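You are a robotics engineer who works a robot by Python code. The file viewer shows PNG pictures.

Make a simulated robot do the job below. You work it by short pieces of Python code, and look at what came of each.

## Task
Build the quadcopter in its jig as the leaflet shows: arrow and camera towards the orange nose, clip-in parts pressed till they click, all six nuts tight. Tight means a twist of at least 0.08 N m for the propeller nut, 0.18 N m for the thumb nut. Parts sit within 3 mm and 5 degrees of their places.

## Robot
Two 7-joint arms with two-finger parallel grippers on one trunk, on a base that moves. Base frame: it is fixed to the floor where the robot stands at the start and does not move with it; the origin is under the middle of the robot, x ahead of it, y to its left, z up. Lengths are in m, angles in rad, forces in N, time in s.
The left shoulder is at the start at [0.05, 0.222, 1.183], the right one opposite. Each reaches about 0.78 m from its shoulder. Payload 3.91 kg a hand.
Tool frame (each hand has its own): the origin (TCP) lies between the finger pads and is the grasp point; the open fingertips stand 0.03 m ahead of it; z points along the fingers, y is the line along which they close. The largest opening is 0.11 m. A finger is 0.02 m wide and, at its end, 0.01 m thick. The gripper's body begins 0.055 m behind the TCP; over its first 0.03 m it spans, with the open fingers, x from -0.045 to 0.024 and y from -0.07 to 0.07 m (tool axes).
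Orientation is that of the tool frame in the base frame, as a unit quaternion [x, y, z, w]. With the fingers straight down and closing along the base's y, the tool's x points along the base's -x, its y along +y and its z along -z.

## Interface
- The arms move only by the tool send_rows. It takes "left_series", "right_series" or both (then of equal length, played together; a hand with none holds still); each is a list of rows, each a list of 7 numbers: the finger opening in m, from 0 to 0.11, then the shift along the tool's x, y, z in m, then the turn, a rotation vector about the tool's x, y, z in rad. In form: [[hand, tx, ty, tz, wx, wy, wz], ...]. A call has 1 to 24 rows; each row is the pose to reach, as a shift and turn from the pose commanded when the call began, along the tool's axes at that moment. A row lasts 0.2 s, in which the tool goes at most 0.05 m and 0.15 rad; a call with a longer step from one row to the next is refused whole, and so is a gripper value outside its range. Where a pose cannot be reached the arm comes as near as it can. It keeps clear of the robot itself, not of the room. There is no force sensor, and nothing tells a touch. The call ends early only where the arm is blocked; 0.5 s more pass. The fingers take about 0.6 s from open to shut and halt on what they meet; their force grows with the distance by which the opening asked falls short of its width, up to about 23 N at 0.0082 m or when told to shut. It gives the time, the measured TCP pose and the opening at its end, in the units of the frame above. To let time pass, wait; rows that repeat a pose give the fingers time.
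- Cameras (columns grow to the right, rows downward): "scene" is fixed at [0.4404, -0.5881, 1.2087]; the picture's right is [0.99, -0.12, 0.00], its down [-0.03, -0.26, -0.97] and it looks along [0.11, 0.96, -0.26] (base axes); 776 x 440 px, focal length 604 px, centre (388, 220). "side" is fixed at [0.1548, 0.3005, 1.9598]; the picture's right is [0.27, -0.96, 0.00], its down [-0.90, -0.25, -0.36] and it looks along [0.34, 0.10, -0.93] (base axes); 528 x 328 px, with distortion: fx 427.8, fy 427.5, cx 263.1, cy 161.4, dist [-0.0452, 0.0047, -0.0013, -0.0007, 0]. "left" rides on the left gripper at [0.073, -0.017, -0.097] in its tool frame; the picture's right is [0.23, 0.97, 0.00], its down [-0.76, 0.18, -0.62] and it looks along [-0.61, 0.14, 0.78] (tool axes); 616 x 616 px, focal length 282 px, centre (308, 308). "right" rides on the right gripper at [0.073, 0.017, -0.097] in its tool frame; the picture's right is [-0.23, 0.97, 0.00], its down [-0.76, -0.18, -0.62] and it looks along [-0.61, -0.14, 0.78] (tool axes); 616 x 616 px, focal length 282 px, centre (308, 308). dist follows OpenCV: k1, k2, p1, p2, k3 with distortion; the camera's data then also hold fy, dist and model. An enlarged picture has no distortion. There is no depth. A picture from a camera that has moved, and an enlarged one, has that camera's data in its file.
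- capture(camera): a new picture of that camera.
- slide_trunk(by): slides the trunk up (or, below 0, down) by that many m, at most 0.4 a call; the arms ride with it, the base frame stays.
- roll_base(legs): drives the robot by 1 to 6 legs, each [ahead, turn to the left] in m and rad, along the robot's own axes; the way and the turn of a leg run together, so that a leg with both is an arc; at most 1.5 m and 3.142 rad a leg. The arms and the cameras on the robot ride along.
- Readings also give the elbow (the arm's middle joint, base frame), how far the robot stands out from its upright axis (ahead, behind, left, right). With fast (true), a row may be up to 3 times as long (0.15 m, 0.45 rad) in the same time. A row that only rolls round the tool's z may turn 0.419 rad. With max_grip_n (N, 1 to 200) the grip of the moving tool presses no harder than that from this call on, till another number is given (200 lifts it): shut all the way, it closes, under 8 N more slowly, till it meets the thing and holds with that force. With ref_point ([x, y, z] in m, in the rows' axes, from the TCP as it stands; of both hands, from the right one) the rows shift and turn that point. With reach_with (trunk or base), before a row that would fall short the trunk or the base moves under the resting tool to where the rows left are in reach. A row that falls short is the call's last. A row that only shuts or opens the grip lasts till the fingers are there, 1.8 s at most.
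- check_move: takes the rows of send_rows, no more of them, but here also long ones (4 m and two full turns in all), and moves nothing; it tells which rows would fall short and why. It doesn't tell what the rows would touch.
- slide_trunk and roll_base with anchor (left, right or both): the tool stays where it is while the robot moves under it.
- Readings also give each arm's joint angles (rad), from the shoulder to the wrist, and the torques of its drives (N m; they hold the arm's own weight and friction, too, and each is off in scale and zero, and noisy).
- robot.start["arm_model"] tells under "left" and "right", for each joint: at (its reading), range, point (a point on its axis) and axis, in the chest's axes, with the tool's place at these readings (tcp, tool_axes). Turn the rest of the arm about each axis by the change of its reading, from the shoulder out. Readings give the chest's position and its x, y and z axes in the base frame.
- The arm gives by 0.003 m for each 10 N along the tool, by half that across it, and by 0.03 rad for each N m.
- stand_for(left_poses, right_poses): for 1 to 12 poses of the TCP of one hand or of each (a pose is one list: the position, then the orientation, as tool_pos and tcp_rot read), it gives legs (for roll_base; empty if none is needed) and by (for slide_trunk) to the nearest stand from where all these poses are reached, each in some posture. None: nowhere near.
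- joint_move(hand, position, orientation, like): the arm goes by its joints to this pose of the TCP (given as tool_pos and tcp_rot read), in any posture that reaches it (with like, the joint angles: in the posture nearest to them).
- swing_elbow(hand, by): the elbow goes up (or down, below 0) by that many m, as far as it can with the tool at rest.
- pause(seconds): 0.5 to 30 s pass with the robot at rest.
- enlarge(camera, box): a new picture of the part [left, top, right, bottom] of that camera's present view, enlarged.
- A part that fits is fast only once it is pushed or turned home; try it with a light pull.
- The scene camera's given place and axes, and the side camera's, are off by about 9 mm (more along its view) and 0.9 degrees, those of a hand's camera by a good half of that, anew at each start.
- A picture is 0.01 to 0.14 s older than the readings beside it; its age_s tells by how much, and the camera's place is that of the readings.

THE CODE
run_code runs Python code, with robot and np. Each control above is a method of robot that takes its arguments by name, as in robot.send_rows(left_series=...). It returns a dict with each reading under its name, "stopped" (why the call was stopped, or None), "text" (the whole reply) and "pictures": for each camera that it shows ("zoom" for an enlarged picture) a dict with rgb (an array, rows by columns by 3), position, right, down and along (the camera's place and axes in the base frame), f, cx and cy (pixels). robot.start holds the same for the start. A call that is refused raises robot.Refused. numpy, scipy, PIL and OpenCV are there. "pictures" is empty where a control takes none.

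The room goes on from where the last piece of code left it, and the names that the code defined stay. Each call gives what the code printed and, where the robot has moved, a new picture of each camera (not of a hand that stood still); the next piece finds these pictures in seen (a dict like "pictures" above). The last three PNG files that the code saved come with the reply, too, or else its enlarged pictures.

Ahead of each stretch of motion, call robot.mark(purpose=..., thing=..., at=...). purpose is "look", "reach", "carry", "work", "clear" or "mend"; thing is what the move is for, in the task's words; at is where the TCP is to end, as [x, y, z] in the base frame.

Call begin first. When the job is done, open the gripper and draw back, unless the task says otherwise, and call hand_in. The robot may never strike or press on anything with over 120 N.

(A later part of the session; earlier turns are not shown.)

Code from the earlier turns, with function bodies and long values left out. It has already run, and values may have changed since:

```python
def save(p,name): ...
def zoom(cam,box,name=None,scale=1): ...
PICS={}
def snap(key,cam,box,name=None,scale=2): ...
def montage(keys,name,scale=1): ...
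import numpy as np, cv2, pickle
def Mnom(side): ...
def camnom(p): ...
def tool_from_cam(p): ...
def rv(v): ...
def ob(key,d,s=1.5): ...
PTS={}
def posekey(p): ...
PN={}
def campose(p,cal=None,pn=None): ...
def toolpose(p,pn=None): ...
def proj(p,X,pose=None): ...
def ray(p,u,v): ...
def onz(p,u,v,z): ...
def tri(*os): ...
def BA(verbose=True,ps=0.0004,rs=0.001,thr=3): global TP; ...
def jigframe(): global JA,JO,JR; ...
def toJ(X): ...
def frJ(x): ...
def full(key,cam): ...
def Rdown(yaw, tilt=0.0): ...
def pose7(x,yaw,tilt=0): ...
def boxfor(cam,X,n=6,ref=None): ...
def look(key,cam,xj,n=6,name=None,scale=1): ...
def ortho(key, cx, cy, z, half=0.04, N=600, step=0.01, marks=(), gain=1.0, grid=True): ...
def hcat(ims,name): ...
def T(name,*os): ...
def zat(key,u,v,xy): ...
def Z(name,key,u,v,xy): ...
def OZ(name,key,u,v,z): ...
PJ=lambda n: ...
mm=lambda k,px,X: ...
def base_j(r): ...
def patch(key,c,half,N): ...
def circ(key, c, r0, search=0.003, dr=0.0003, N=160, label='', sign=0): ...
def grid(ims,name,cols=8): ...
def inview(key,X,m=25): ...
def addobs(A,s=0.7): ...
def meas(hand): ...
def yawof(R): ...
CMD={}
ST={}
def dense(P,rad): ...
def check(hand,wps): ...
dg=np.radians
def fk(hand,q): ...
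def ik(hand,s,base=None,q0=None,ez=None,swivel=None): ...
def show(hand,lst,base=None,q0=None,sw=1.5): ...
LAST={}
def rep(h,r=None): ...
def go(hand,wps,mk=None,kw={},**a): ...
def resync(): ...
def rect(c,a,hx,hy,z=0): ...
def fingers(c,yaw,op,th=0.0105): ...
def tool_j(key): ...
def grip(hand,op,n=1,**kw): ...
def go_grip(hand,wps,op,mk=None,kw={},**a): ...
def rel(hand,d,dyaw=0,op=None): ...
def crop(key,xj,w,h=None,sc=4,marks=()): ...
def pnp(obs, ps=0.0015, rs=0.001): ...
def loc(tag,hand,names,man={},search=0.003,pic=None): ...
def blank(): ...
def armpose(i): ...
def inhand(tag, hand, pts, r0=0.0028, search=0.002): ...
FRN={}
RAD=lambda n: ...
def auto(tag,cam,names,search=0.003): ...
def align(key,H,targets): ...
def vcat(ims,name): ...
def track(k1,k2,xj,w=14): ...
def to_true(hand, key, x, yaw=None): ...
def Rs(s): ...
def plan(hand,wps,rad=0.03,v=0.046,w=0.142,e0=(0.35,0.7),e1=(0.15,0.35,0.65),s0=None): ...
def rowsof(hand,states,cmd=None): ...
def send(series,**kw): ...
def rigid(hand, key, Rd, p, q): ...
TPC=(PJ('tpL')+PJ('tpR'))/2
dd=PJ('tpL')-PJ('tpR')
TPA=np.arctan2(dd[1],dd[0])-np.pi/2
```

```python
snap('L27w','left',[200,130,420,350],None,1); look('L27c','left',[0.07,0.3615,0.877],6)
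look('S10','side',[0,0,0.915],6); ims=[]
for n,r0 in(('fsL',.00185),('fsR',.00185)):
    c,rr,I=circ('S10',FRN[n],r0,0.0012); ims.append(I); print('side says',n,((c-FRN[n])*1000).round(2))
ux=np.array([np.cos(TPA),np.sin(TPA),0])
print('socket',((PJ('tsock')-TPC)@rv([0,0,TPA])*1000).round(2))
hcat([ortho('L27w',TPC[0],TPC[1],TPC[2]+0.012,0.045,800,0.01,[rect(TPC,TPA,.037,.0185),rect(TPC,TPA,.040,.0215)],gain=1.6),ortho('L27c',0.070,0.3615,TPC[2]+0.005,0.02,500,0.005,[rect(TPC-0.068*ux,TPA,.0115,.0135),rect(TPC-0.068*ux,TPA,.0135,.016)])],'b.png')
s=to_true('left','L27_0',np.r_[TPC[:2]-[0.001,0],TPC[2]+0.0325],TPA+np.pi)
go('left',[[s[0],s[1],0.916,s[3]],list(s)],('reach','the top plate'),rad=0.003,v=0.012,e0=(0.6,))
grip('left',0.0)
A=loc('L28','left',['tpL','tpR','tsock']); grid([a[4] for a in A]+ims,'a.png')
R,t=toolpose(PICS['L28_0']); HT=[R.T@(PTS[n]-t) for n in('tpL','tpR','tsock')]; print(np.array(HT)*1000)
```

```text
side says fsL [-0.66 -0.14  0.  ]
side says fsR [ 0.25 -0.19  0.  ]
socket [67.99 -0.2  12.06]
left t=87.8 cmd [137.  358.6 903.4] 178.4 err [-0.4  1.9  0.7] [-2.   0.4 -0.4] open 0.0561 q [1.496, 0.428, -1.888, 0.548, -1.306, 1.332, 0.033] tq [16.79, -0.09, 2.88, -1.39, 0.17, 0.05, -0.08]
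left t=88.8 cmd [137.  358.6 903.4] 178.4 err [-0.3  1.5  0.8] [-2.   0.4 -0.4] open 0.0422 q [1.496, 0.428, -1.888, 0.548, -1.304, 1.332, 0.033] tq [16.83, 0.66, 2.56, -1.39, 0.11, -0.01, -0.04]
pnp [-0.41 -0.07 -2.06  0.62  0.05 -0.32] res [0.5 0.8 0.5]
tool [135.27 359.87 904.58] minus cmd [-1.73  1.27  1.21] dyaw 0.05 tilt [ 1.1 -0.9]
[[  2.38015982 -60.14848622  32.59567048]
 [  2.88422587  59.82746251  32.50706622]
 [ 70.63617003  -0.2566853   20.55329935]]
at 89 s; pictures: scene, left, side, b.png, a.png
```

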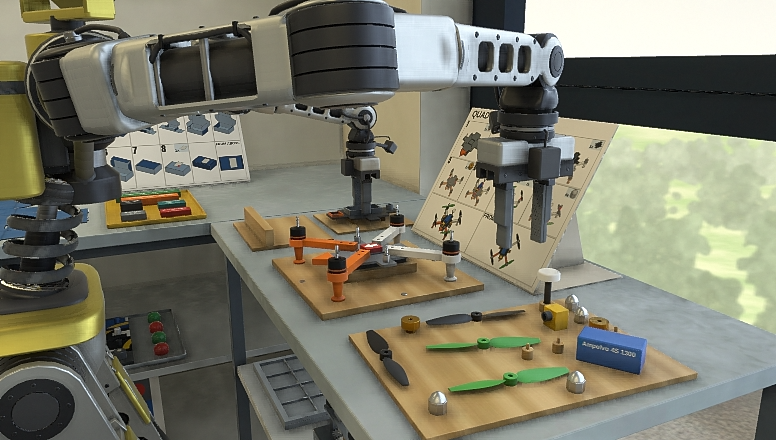

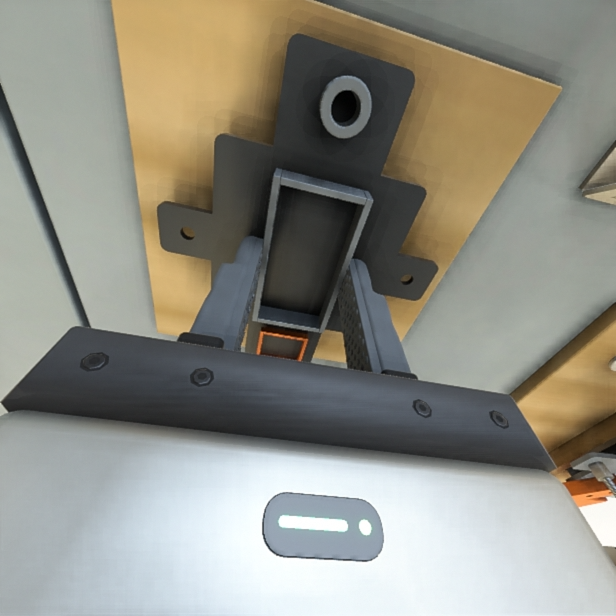

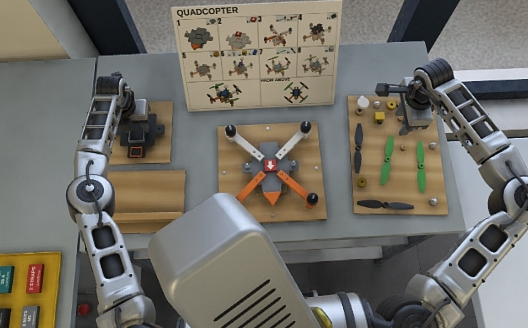

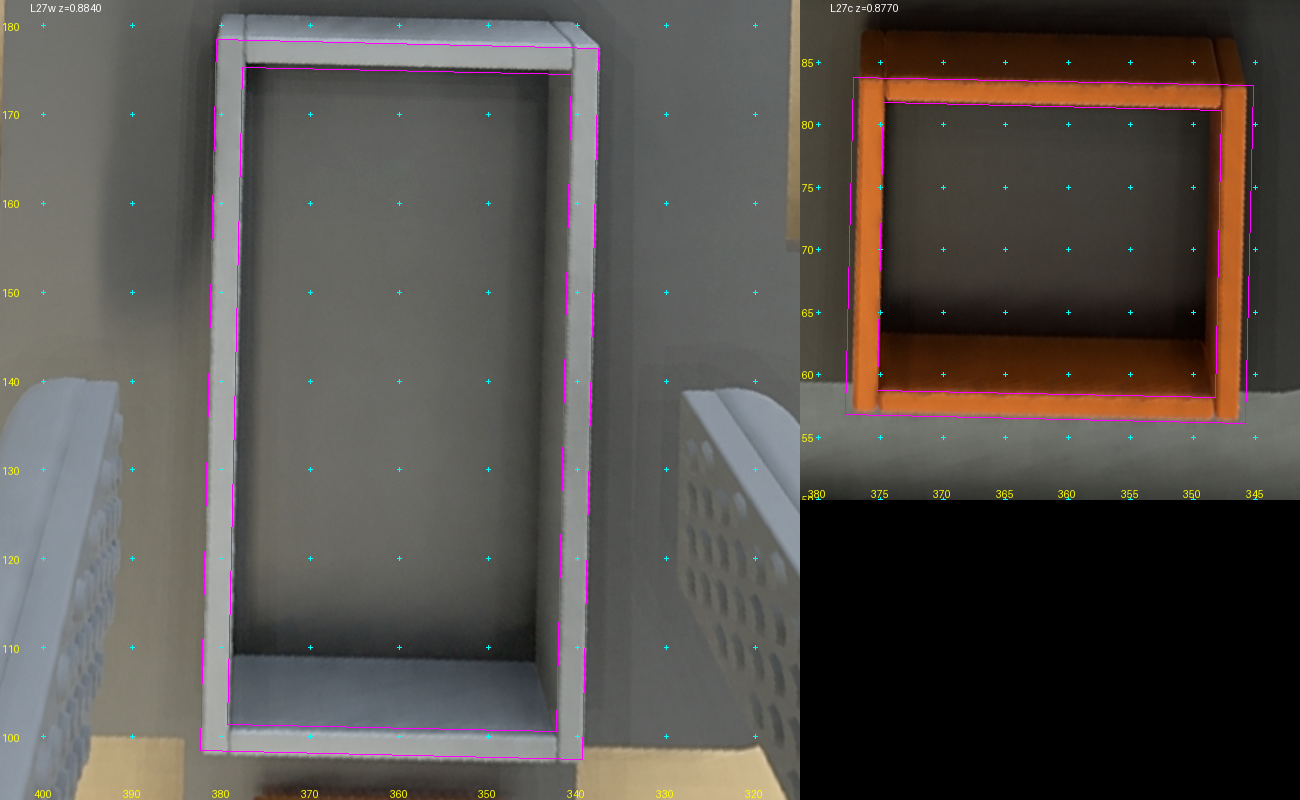

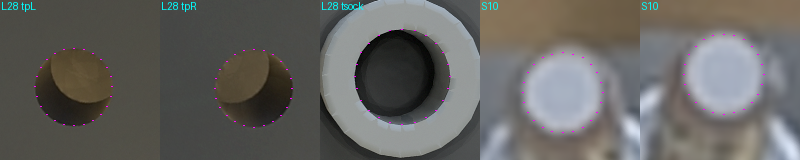

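```python
go('left',[[None,None,1.018],[-0.0026,-0.0005,1.018,np.pi+dg(0.4)],[None,None,0.964]],('carry','the top plate'),rad=0.03)
A=loc('L29','left',['scF','scL','scR'],search=0.004)
H2,ims=inhand('L29','left',HT[:2],0.0035); H3,im3=inhand('L29s','left',HT[2:],0.0051)
grid([a[4] for a in A]+ims+im3,'a.png')
look('C31','scene',[0,0,0.925],6,'b.png',2)
```

```text
left t=92.1 cmd [ -2.6  -0.5 964. ] 180.4 err [ 0.4  0.1 -0.2] [-2.   0.3  2.1] open 0.0422 q [1.759, 0.058, -1.929, 1.356, -1.302, 1.278, 1.197] tq [14.77, 1.08, 5.34, -1.55, 0.0, -0.07, 0.03]
pnp [-0.97 -3.67 -5.53  0.16  1.89 -9.19] res [ 3.8 61.6  6. ]
tool [ -4.35  -2.99 958.94] minus cmd [-1.75 -2.49 -5.06] dyaw -0.24 tilt [-0.5  1.1]
in hand [  2.46 -60.07  32.6 ] jig [ -2.09  57.07 926.31] r 3.59
in hand [ 2.87 59.87 32.51] jig [ -1.35 -62.87 926.46] r 3.58
in hand [70.69 -0.28 20.55] jig [ 66.32  -2.53 938.31] r 5.34
at 92 s; pictures: scene, left, side, a.png, b.png
```

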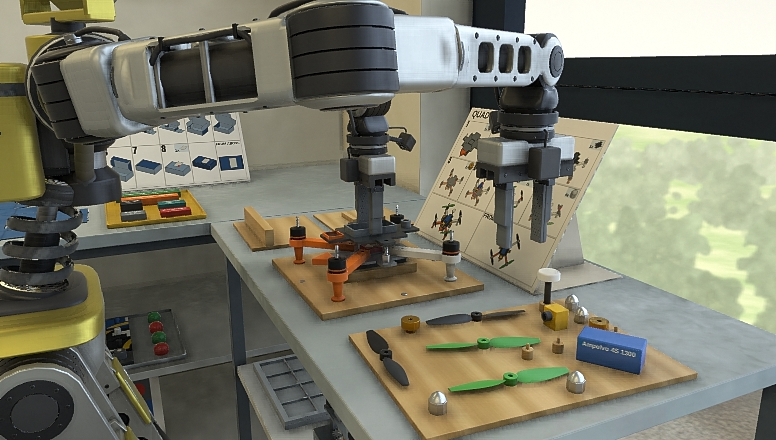

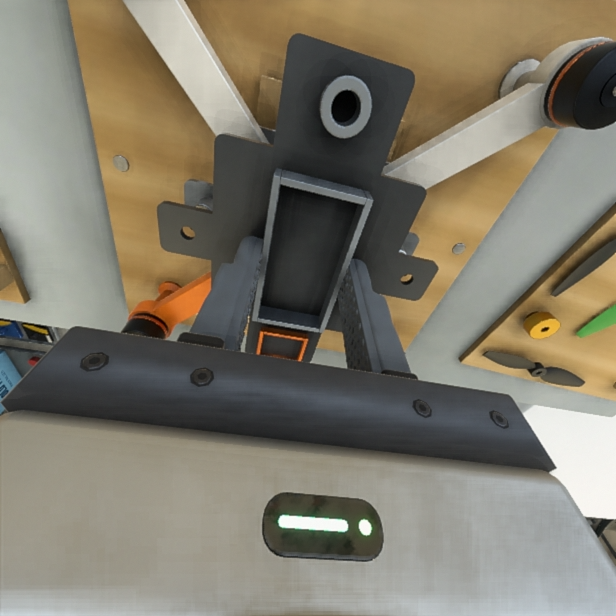

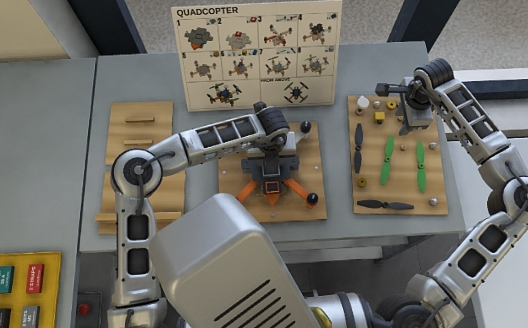

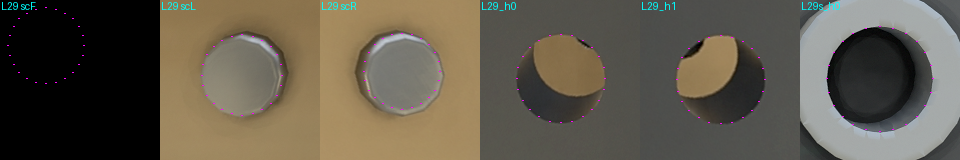

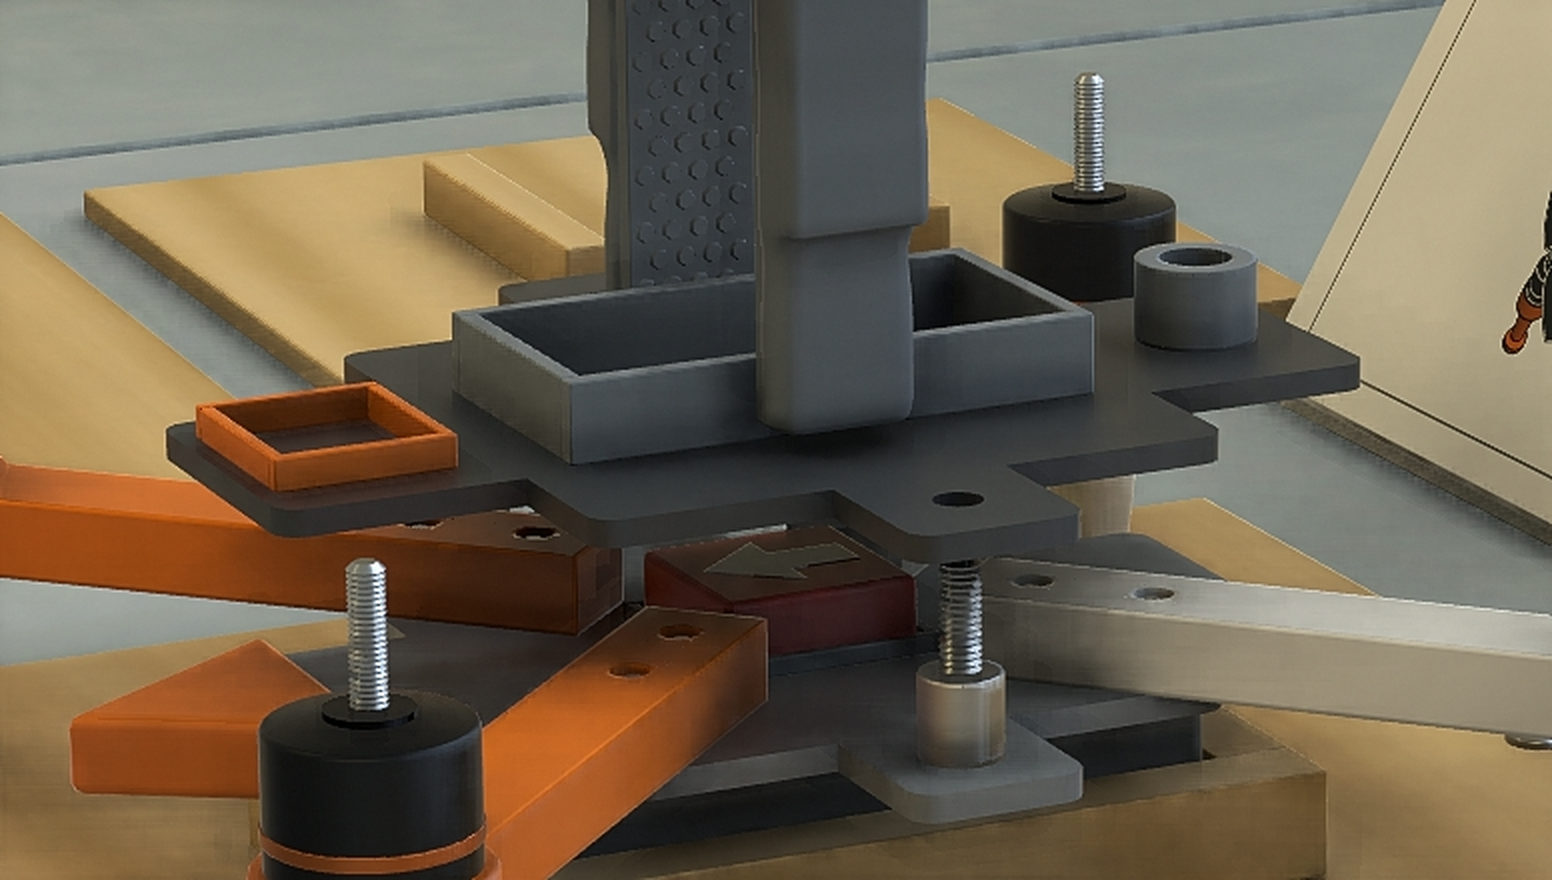

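```python
PN.pop(posekey(PICS['L29_0']))
A=loc('L29b','left',['scL','scR','T1'],search=0.004,pic='a.png')
R,t=toolpose(PICS['L29_h0'])
hr=T('hole R',('L29_h1',*proj('L29_h1',t+R@H2[1])),('C31',958,498.5))
so=T('socket',('L29s_h0',*proj('L29s_h0',t+R@H3[0])),('C31',1195,256))
SL=FRN['fsL']+[-0.00066,-0.00014,0]; SR=FRN['fsR']+[0.00025,-0.00019,0]
print(proj('C31',frJ(SR)))
d,dy=align('L29_h0',H2,[SL,SR])
```

```text
pnp [-0.75  0.05 -0.04  0.08 -0.03 -0.76] res [0.5 1.7 0.9]
tool [ -2.93   0.46 964.43] minus cmd [-0.33  0.96  0.43] dyaw 0.24 tilt [-1.3 -0.7]
hole R [  0.7 -59.4 932. ] [0.05, 0.05]
socket [ 67.7   1.5 944. ] [0.05, 0.05]
[957.31895139 551.6603907 ]
points [[-1.11, 60.51, 931.76], [0.64, -59.42, 932.0]] shift [ 0.03 -0.69 -7.14] dyaw -0.4
at 92 s; pictures: a.png
```

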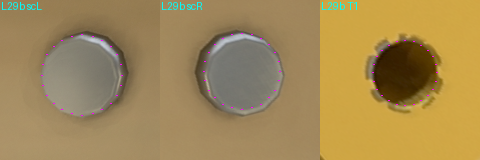

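```python
go('left',[rel('left',[0,-0.7,-2],-0.4),rel('left',[0,-0.7,-23.5],-0.4)],('work','the top plate'),rad=0.001,v=0.004,e0=(0.6,),e1=(0.5,))
look('C32','scene',[0,0,0.925],6,'b.png',2)
```

```text
left t=93.6 cmd [ -2.6  -1.2 940.5] 180.0 err [ 0.4 -0.9  4.9] [-0.7 -3.9  0.8] open 0.0422 q [1.723, 0.045, -1.948, 1.339, -1.328, 1.25, 1.187] tq [11.63, -0.03, 3.62, -1.22, 0.01, -0.19, -0.08]
at 94 s; pictures: scene, left, side, b.png
```

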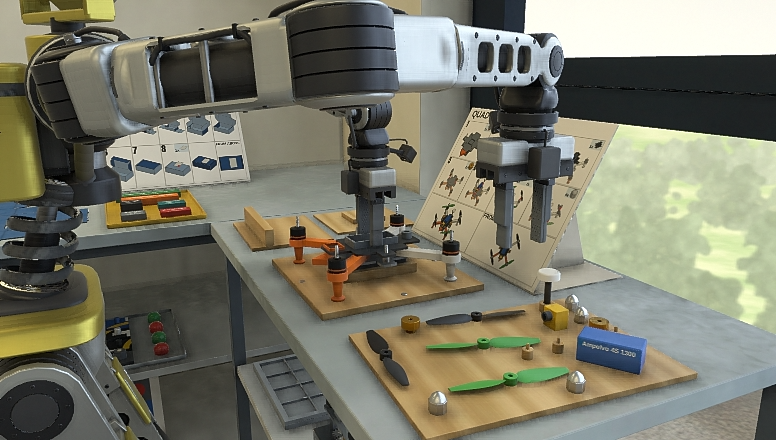

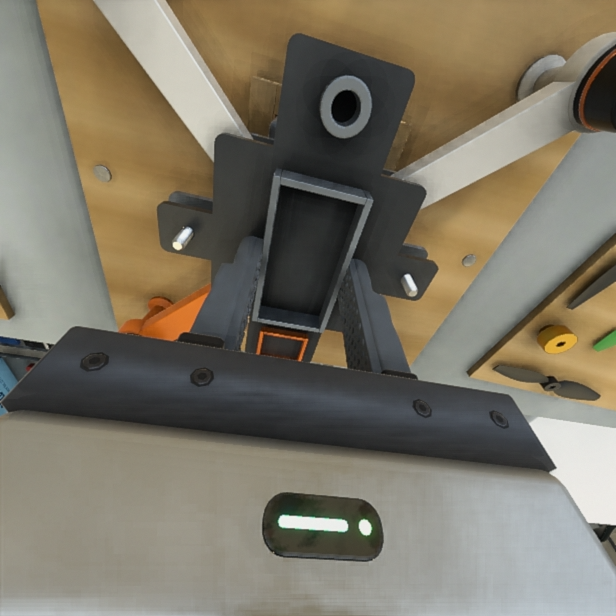

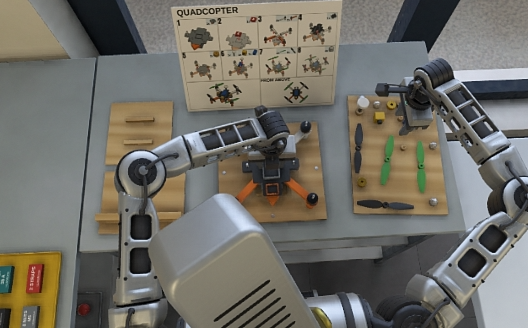

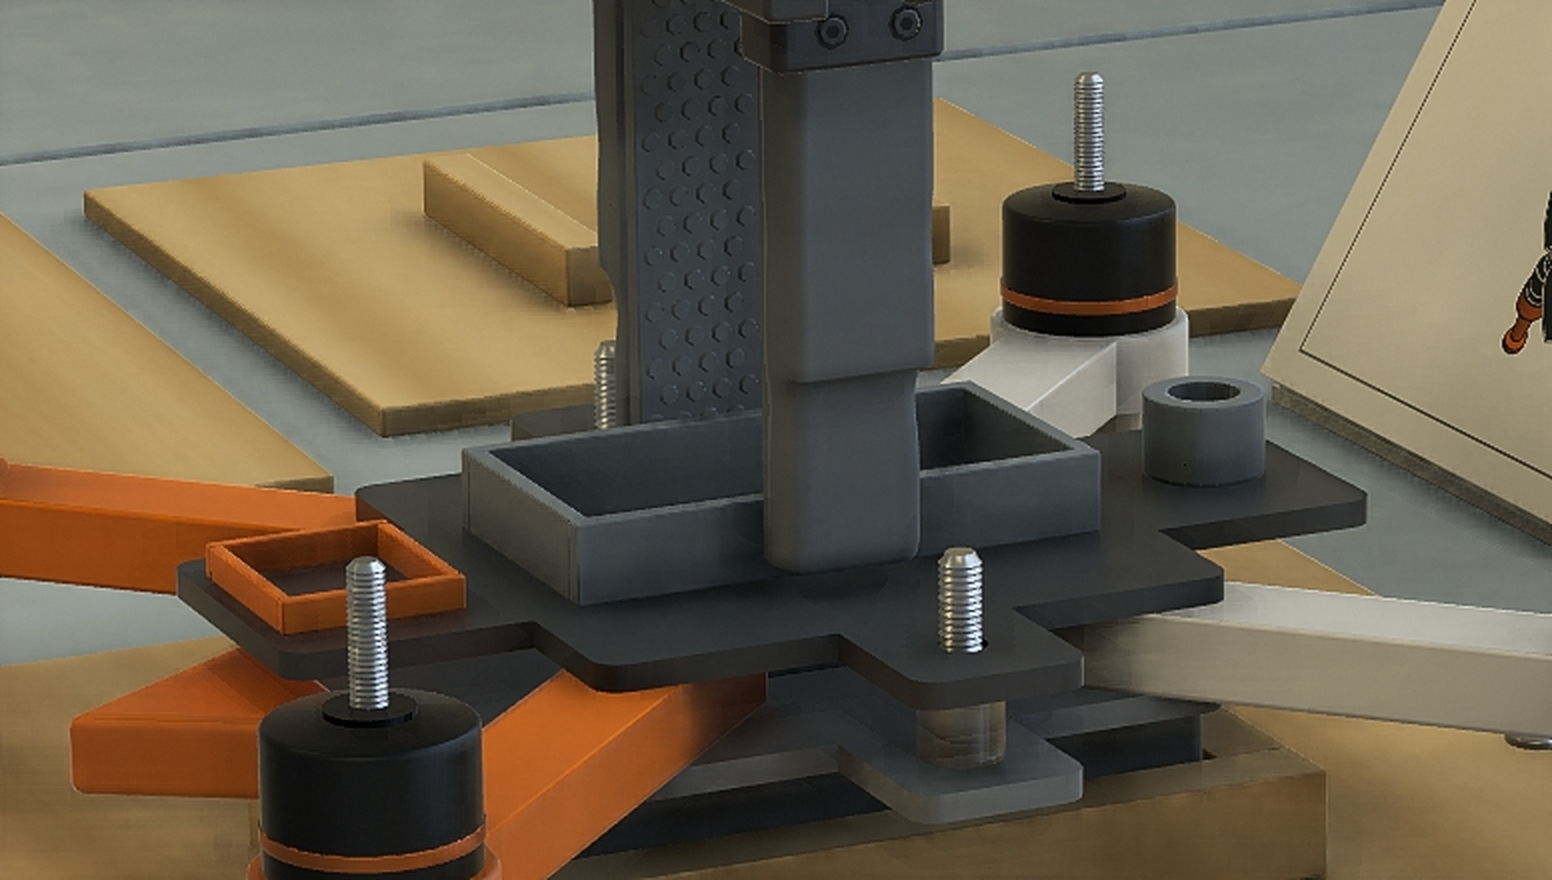

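```python
robot.mark(purpose='clear',thing='the top plate',at=[round(float(v),4) for v in frJ([-0.08,0.3,1.04])])
grip('left',0.054)
go('left',[[None,None,1.04],[-0.08,0.3,1.04]],('clear','the top plate'),rad=0.05)
robot.mark(purpose='reach',thing='the thumb nuts',at=[round(float(v),4) for v in frJ(ST['right'][:3])])
r=robot.roll_base(legs=[[0,0.305]],anchor='right'); LAST['r']=r; print(r['text']); print(base_j(r))
```

```text
left t=94.2 cmd [ -2.6  -1.2 940.5] 180.0 err [ 1.  -0.   1.2] [ 1.3 -4.3  2.8] open 0.0547 q [1.717, 0.044, -1.951, 1.337, -1.33, 1.248, 1.189] tq [12.83, 0.42, 4.0, -1.04, 0.06, -0.11, -0.01]
left t=97.0 cmd [ -80.  300. 1040.] 180.0 err [ 0.3 -0.6  0.1] [-0.7 -3.9  0.8] open 0.0541 q [2.049, 1.087, -1.983, 2.014, -1.368, 1.492, 0.836] tq [9.47, -2.98, 5.31, -1.39, 0.05, 0.06, 0.01]
time_s: 100.3
left_tool_pos: [0.2306, 0.7164, 1.0393]
left_tcp_rot: [0.952, 0.307, 0.001, 0.0]
left_opening: 0.0541
left_joint angles: [2.039, 1.093, -1.97, 2.014, -1.372, 1.497, 0.838]
left_joint torques: [9.3, -3.34, 5.49, -1.14, 0.1, -0.08, 0.03]
left_elbow: [-0.0534, 0.7596, 1.2466]
right_tool_pos: [0.6902, 0.0986, 1.021]
right_tcp_rot: [0.583, 0.812, 0.003, 0.0]
right_opening: 0.0421
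right_joint angles: [1.827, 1.517, -1.752, 1.648, -1.55, 1.639, -1.105]
right_joint torques: [6.39, -2.0, 6.05, -0.17, 0.02, 0.04, -0.06]
right_elbow: [0.4751, -0.0928, 1.1922]
trunk travel left (down, up): [-0.426, 0.056]
robot x, y, heading: [0.0869, 0.2655, 0.659]
stands out: [0.492, 0.293, 0.546, 0.568]
chest position: [0.0865, 0.2638, 1.1833]
chest axes: [[0.7903, 0.6128, -0.0001], [-0.6128, 0.7903, -0.0001], [0.0, 0.0001, 1.0]]
(np.float64(-0.45933723722642367), np.float64(0.018277601371274377), np.float64(0.3262390634669982))
at 100 s; pictures: scene, right, left, side
```

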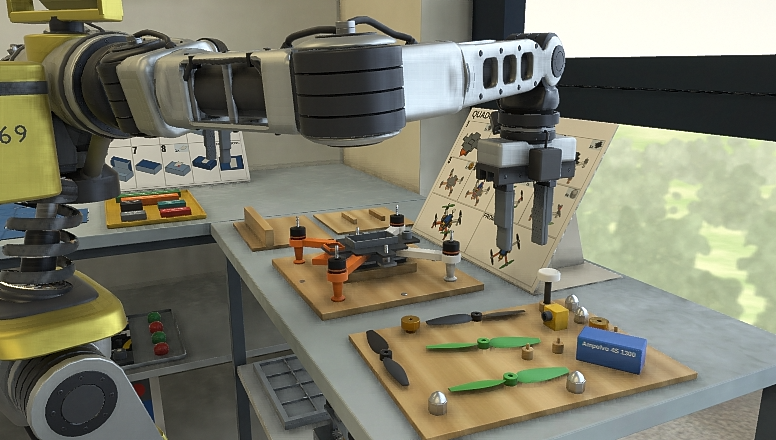

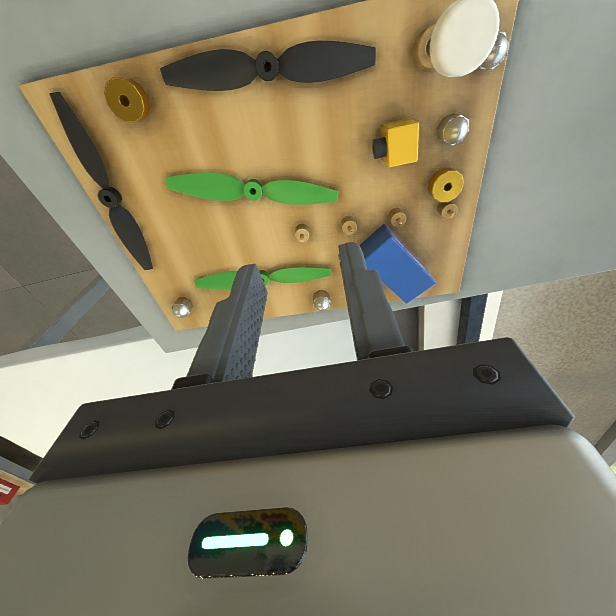

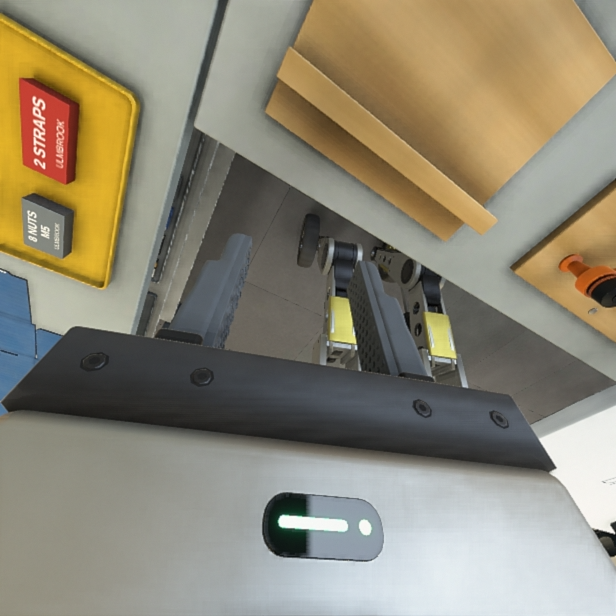

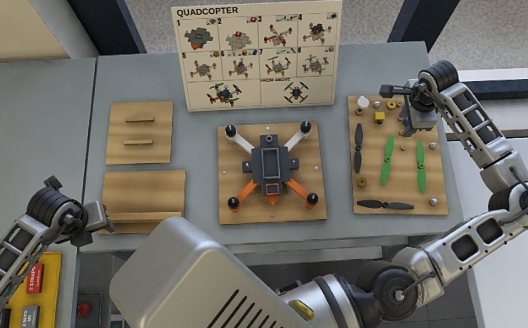

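```python
BASE=[-0.4605,0.016,0.3265,1.183]
R,t=meas('left'); y=yawof(R); y+=2*np.pi*np.round((ST['left'][3]-y)/2/np.pi); ST['left'][:4]=np.r_[toJ(t),y]; CMD['left']=(Rs(ST['left']),t)
def loc(tag,hand,names,man={},search=0.003,pic=None):
    full('tmp',hand); names=[n for n in names if inview('tmp',PTS[n],12)]
    A=auto(tag,hand,names,search) if names else []
    obs=[(a[0],PTS[a[1]],a[2][0],a[2][1],1.0) for a in A]+[(k,PTS[n],u,v,2.0) for k,d in man.items() for n,(u,v) in d.items()]
    print(names,end=' '); pnp(obs)
    if pic and A: grid([a[4] for a in A],pic)
    t,y,w=tool_j(obs[0][0]); dy=(y-ST[hand][3]+np.pi)%(2*np.pi)-np.pi
    print('tool',(t*1000).round(2),'minus cmd',((t-ST[hand][:3])*1000).round(2),'dyaw',round(np.degrees(dy),2),'tilt',(w[:2]*1000).round(1))
    return A
A=loc('R30','right',['hubK2','hubG1','T1','T2'])
t,y,w=tool_j('R30_0'); ST['right'][:4]=np.r_[t,y]; CMD['right']=(Rs(ST['right']),frJ(t))
look('S11','side',[0,0,0.915],6); ims=[]
STUD={}
for n,r0 in(('fsL',.00185),('fsR',.00185)):
    c,rr,I=circ('S11',FRN[n],r0,0.0012); ims.append(I); print('side says',n,((c-FRN[n])*1000).round(2)); STUD[n]=c
look('R30a','right',PJ('T1'),6); look('R30b','right',PJ('T2'),6)
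hcat([ortho('R30a',*PJ('T1'),0.016,400,0.005),ortho('R30b',*PJ('T2'),0.016,400,0.005)]+ims,'a.png'); print(PJ('T1'),PJ('T2'))
look('C33','scene',PJ('T1'),6)
crop('C33',PJ('T1')-[0,0,0.008],160,150,5).save('b.png')
```

```text
['hubK2', 'hubG1', 'T1', 'T2'] pnp [ 1.15 -0.42  0.46  0.12 -0.4   0.63] res [0.7 0.5 0.3 0.3]
tool [  55.76 -336.76 1021.28] minus cmd [-4.24 -6.76  1.28] dyaw -0.65 tilt [ 3.  -4.3]
side says fsL [-0.64 -0.18  0.  ]
side says fsR [ 0.31 -0.23  0.  ]
[-0.04829636 -0.24048035  0.87584987] [ 0.17544374 -0.35572504  0.87582985]
at 100 s; pictures: a.png, b.png
```

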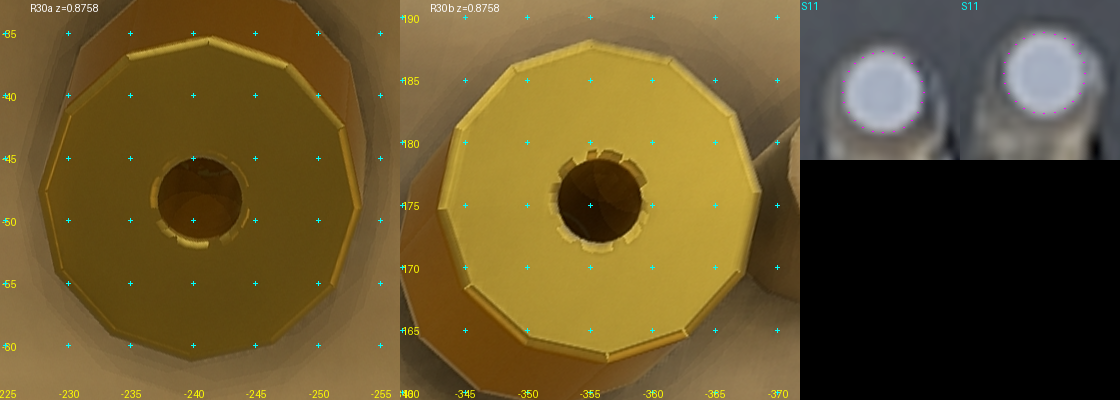

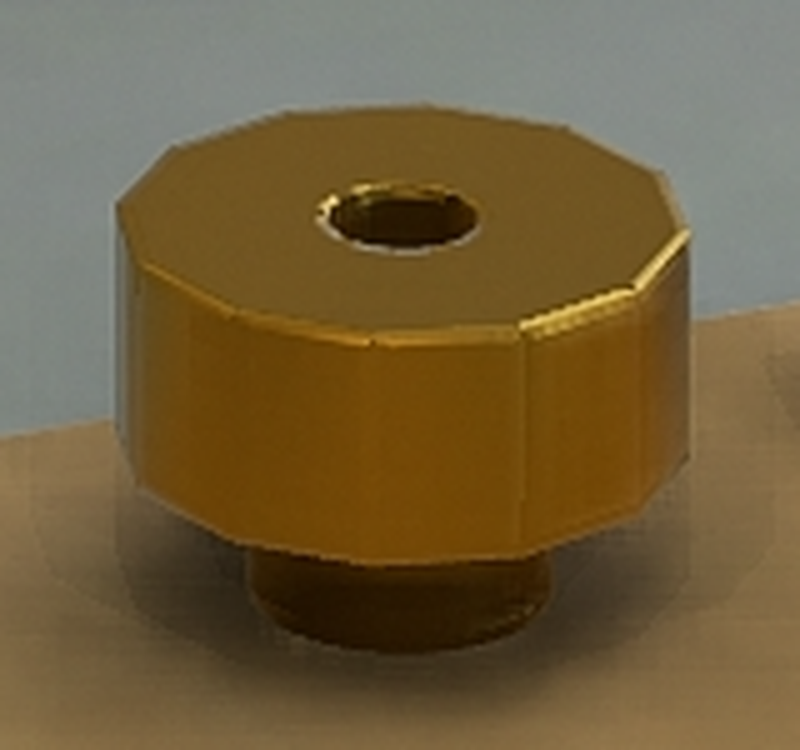

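```python
for sh in ([0,0,0.0001],[0,0,0.0005],[0,0,0.002],[0.0003,0,0],[0.002,0,0]):
    try: robot.send_rows(right_series=[[0.042]+sh+[0,0,0.4],[0.042,0,0,-0.3,0,0,0.4]])
    except robot.Refused as e: print(sh,e)
blank()
```

```text
[0, 0, 0.0001] row 2 steps farther than a row can; nothing moved
[0, 0, 0.0005] row 2 steps farther than a row can; nothing moved
[0, 0, 0.002] row 2 steps farther than a row can; nothing moved
[0.0003, 0, 0] row 2 steps farther than a row can; nothing moved
[0.002, 0, 0] row 1 steps farther than a row can; nothing moved
at 100 s; pictures: scene, side, a.png
```

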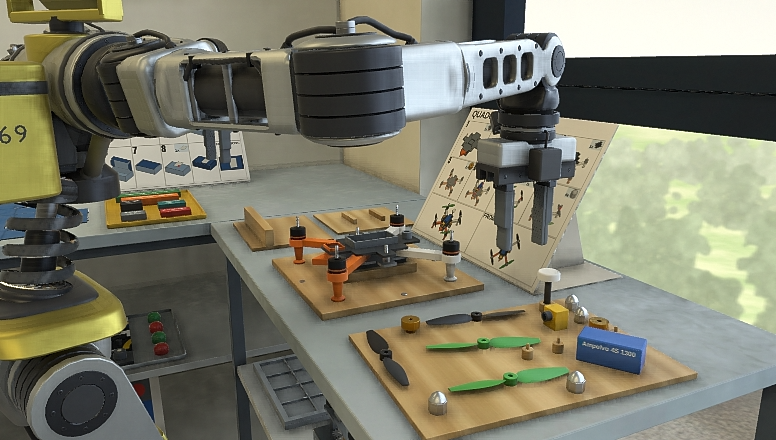

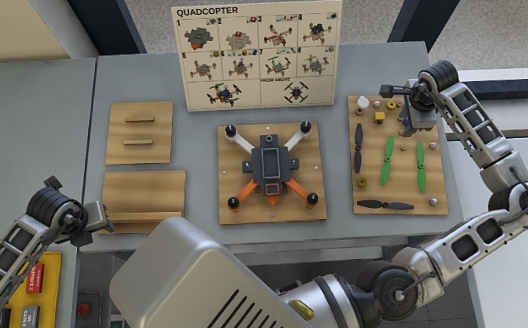

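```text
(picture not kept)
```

```python
p=PJ('T2')
go('right',[[p[0],p[1],0.975,dg(-72.1),0.035],[None,None,0.914]],('reach','the first thumb nut'),rad=0.04)
A=loc('R31','right',['T2','hubG1','hubK1'],pic='a.png')
```

```text
right t=102.2 cmd [ 175.4 -355.7  914. ] -72.1 err [-2.8 -1.8 -0. ] [ 2.7 -8.5  1. ] open 0.035 q [1.487, 1.066, -1.772, 0.848, -1.415, 1.333, -1.791] tq [10.21, 0.57, 4.2, -0.7, 0.15, 0.12, -0.01]
['T2'] pnp [-0.62 -0.22 -0.01 -0.    0.01  0.  ] res [0.]
tool [ 174.48 -356.86  913.26] minus cmd [-0.96 -1.13 -0.74] dyaw -0.05 tilt [ 2.2 -5.1]
at 102 s; pictures: scene, right, side, a.png
```

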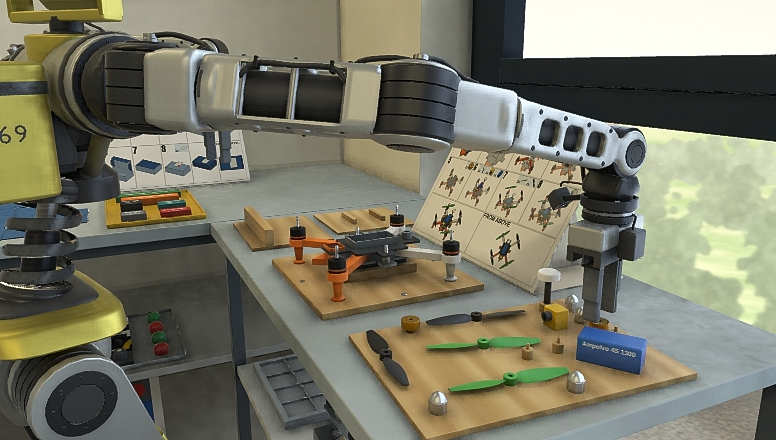

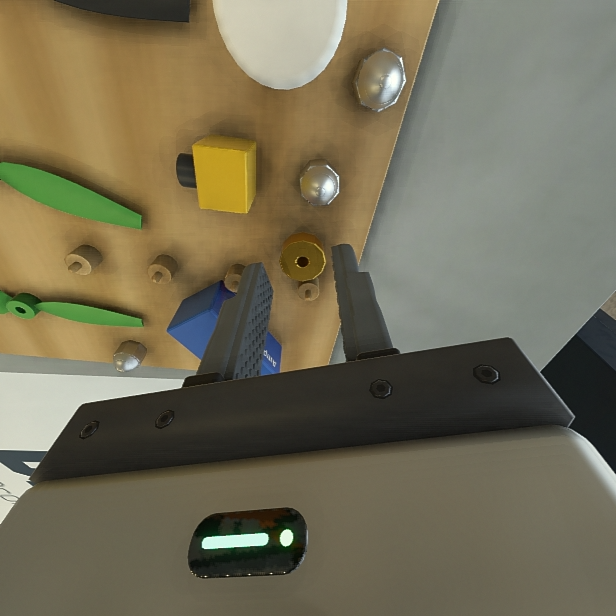

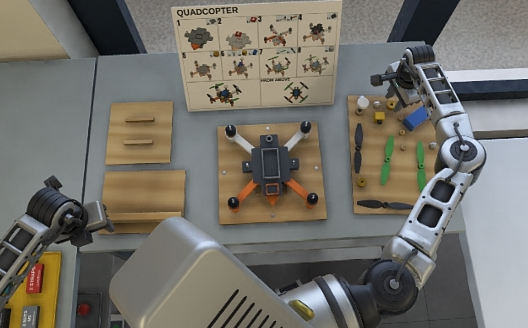

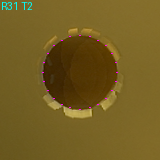

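```python
def loc(tag,hand,names,man={},search=0.003,pic=None,margin=12):
    full('tmp',hand); names=[n for n in names if inview('tmp',PTS[n],margin)]
    A=auto(tag,hand,names,search) if names else []
    obs=[(a[0],PTS[a[1]],a[2][0],a[2][1],1.0) for a in A]+[(k,PTS[n],u,v,2.0) for k,d in man.items() for n,(u,v) in d.items()]
    print(names,end=' '); pnp(obs)
    if pic and A: grid([a[4] for a in A],pic)
    t,y,w=tool_j(obs[0][0]); dy=(y-ST[hand][3]+np.pi)%(2*np.pi)-np.pi
    print('tool',(t*1000).round(2),'minus cmd',((t-ST[hand][:3])*1000).round(2),'dyaw',round(np.degrees(dy),2),'tilt',(w[:2]*1000).round(1))
    return A
def inview(key,X,m=25):
    p=PICS[key]; R,t=campose(p); uv=proj(p,X)/p['scale']; H,W=p['rgb'].shape[:2]; return (np.asarray(X)-t)@R[:,2]>0 and m<uv[0]<W-m and m<uv[1]<H-m
A=loc('R31','right',['T2','hubG2'],pic='a.png',margin=5)
look('R31n1','right',[0.202,-0.274,0.872],6); look('R31n2','right',[0.18,-0.316,0.872],6); look('R31cam','right',[0.137,-0.313,0.885],5)
snap('R31ant','right',[200,0,360,160],None,1)
hcat([ortho('R31n1',0.202,-0.274,0.870,0.015,400,0.005),ortho('R31n2',0.18,-0.316,0.870,0.015,400,0.005),ortho('R31cam',0.135,-0.313,0.885,0.02,400,0.005)],'b.png')
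```

```text
['T2', 'hubG2'] pnp [-0.71 -0.04  0.29  0.14 -0.15 -0.47] res [0.2 0.3]
tool [ 174.46 -356.65  913.56] minus cmd [-0.98 -0.93 -0.44] dyaw -0.08 tilt [ 2.3 -5.3]
at 102 s; pictures: a.png, b.png
```

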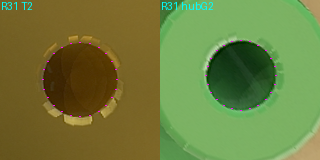

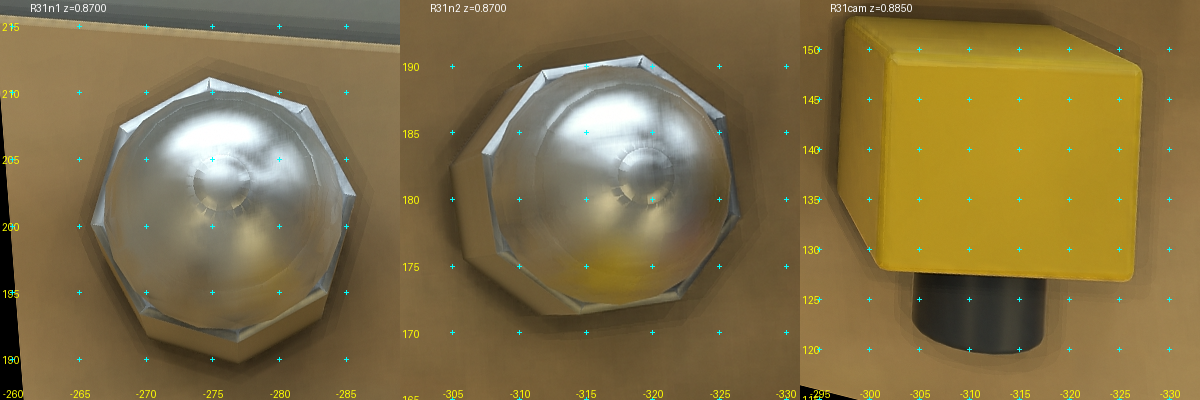

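```python
NUT={'N1':[0.2013,-0.2757,28.7],'N2':[0.1812,-0.3169,8.9]}
s=to_true('right','R31_0',p+[-0.0001,0,0.020])
go('right',[[s[0],s[1],0.909,s[3]],list(s)],('reach','the first thumb nut'),rad=0.003,v=0.010,e0=(0.6,))
A=loc('R32','right',['T2','hubG2'],margin=3)
R,t=toolpose(PICS['R32_0']); H=[R.T@(PTS['T2']-t)]; print(np.array(H)*1000)
grid([a[4] for a in A],'a.png')
```

```text
right t=103.6 cmd [ 176.3 -354.8  896.3] -72.1 err [-0.4 -1.  -0.9] [ 2.8 -5.7  1. ] open 0.035 q [1.442, 1.035, -1.768, 0.803, -1.398, 1.299, -1.808] tq [10.2, 1.35, 4.05, -1.2, 0.13, 0.03, -0.05]
['T2'] pnp [-0.2  -0.37  0.18 -0.    0.   -0.  ] res [0.]
tool [ 176.12 -354.86  895.96] minus cmd [-0.21 -0.06 -0.31] dyaw -0.03 tilt [ 2.3 -6.8]
[[-0.62316352 -1.05417864 20.11844941]]
at 104 s; pictures: scene, right, side, a.png
```

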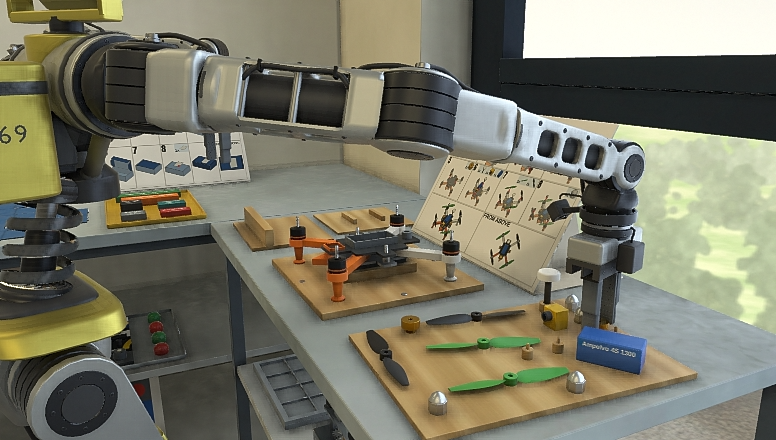

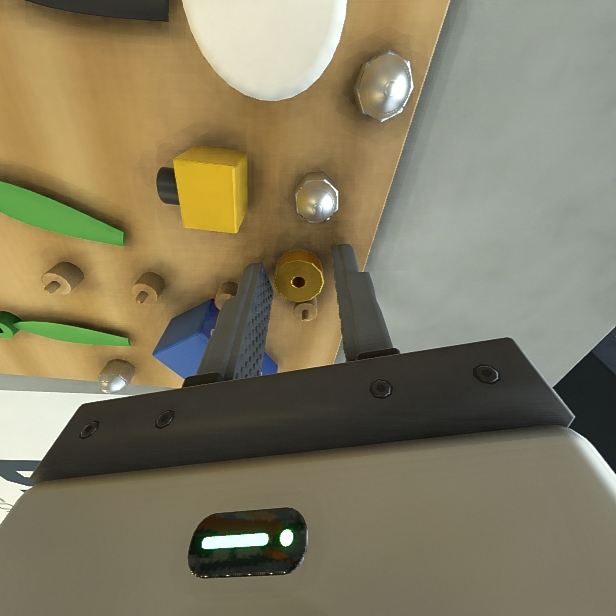

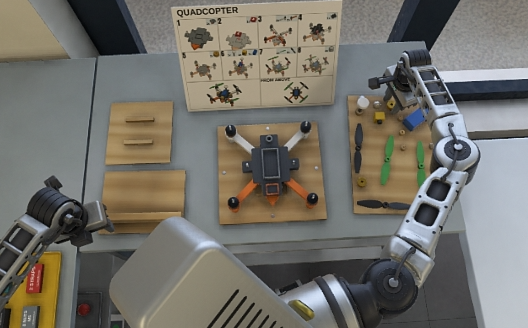

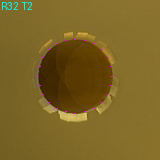

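```python
grip('right',0.0195)
H,ims=inhand('R33','right',[H[0]*[1,0,1]],0.0033)
S=STUD['fsR']; q,e=ik('right',[S[0],S[1],0.965,dg(50)],q0=LAST['r']['right_joint angles'],swivel=1.75); print(q)
wp=[[None,None,1.005],[S[0],S[1],1.005,dg(52)],[None,None,0.967]]
c=check('right',wp); print(c); assert 'every row' in c[1]
go('right',wp,('carry','the first thumb nut'),rad=0.03)
A=loc('R34','right',['scR','scN','scF','scL'],search=0.004)
H2,ims2=inhand('R34','right',H,0.0033); grid([a[4] for a in A]+ims+ims2,'a.png')
look('C34','scene',[0,-0.06,0.93],6); crop('C34',[0,-0.06,0.93],300,220,4).save('b.png')
```

```text
right t=104.2 cmd [ 176.3 -354.8  896.3] -72.1 err [-0.4 -1.2 -1. ] [ 4.2 -7.1  1. ] open 0.0238 q [1.442, 1.035, -1.768, 0.801, -1.398, 1.299, -1.808] tq [10.54, 1.15, 3.79, -0.79, 0.1, 0.04, -0.02]
in hand [-1.34 -0.15 20.12] jig [ 176.8  -355.92  875.54] r 3.39
[ 1.73662866  0.92191097 -1.87103694  1.94392905 -1.53772935  1.37860637 -2.68387898]
(6, 'every row is in reach')
right t=108.8 cmd [  0.3 -60.2 967. ] 52.0 err [-1.  -0.5  0.6] [ 2.3 -7.7  6.7] open 0.0238 q [1.688, 0.942, -1.794, 1.96, -1.562, 1.422, -2.717] tq [9.85, -0.52, 5.19, 0.77, -0.06, -0.04, 0.04]
['scR', 'scN', 'scF', 'scL'] pnp [-0.03  1.    1.37 -0.53  1.61  0.61] res [ 1.1  0.9 10.2  3.6]
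tool [ -0.56 -60.8  968.35] minus cmd [-0.87 -0.58  1.35] dyaw 0.18 tilt [-0.1 -5. ]
in hand [-1.3  -0.24 20.12] jig [  0.53 -59.92 948.24] r 3.39
at 109 s; pictures: scene, right, side, a.png, b.png
```

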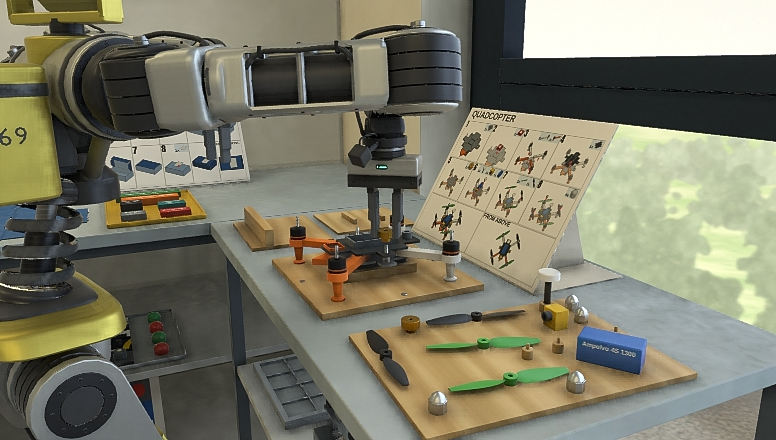

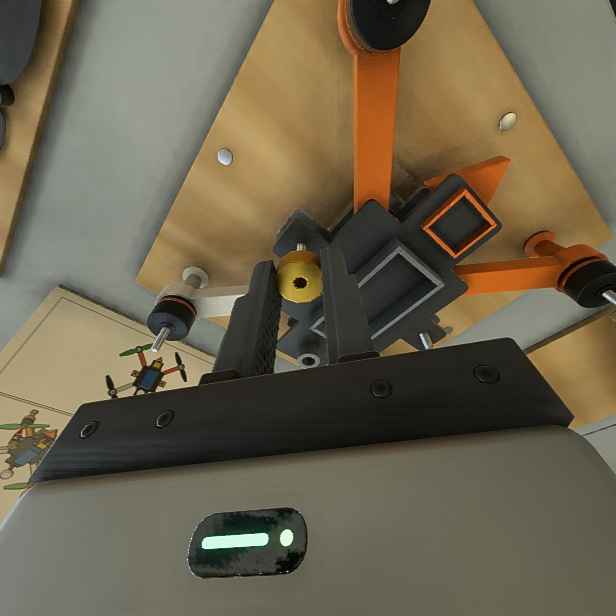

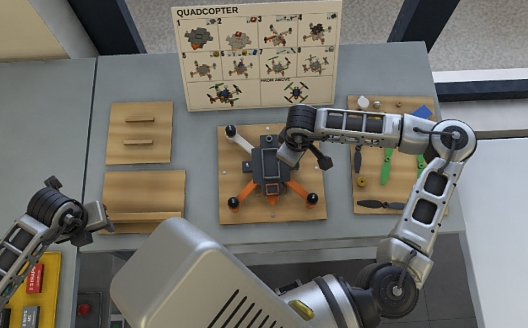

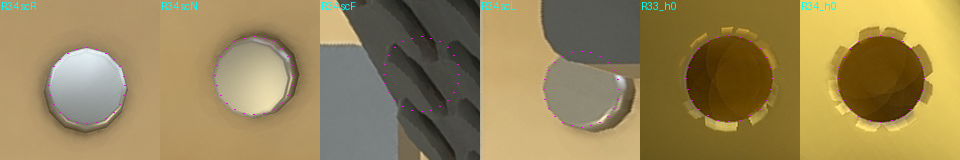

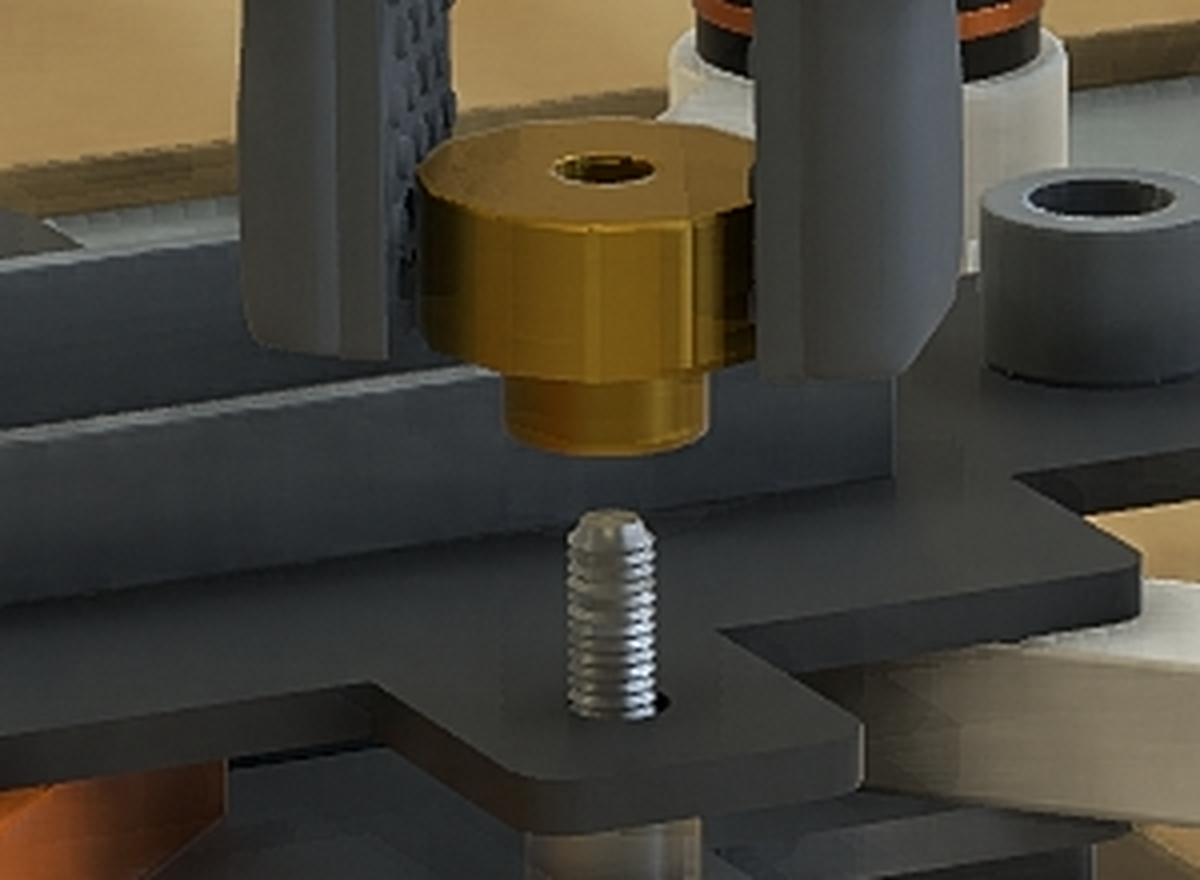

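```python
PN.pop(posekey(PICS['R34_0']))
A=loc('R34b','right',['scR','scN'],search=0.004)
R,t=toolpose(PICS['R34_h0'])
n=T('nut',('R34_h0',*proj('R34_h0',t+R@H2[0])),('C34c',605,168)); print('in tool',(R.T@(frJ(n)-t)*1000).round(2))
print(proj('C34c',frJ(S)), proj('C34c',frJ(np.r_[S[:2],n[2]])))
Z('nut bottom','C34c',606,458,n[:2]+0.0065*np.array([-0.43,-0.9]))
Z('plate top','C34c',621,703,S[:2])
snap('R34s','right',[250,215,353,318],'a.png',1)
```

```text
['scR', 'scN'] pnp [-0.21  0.93  1.71 -0.02 -0.05  0.89] res [0.5 0.4]
tool [ -0.76 -60.81 968.69] minus cmd [-1.07 -0.58  1.69] dyaw 0.2 tilt [-0.2 -6.7]
nut [  0.2 -60.2 949.3] [0.18, 0.18]
in tool [-0.94 -0.27 19.41]
[606.50527204 518.5387621 ] [604.50124121 168.70809633]
nut bottom [ -2.5 -66.2 931. ]
plate top [  1.1 -60.6 911.7]
at 109 s; pictures: a.png
```

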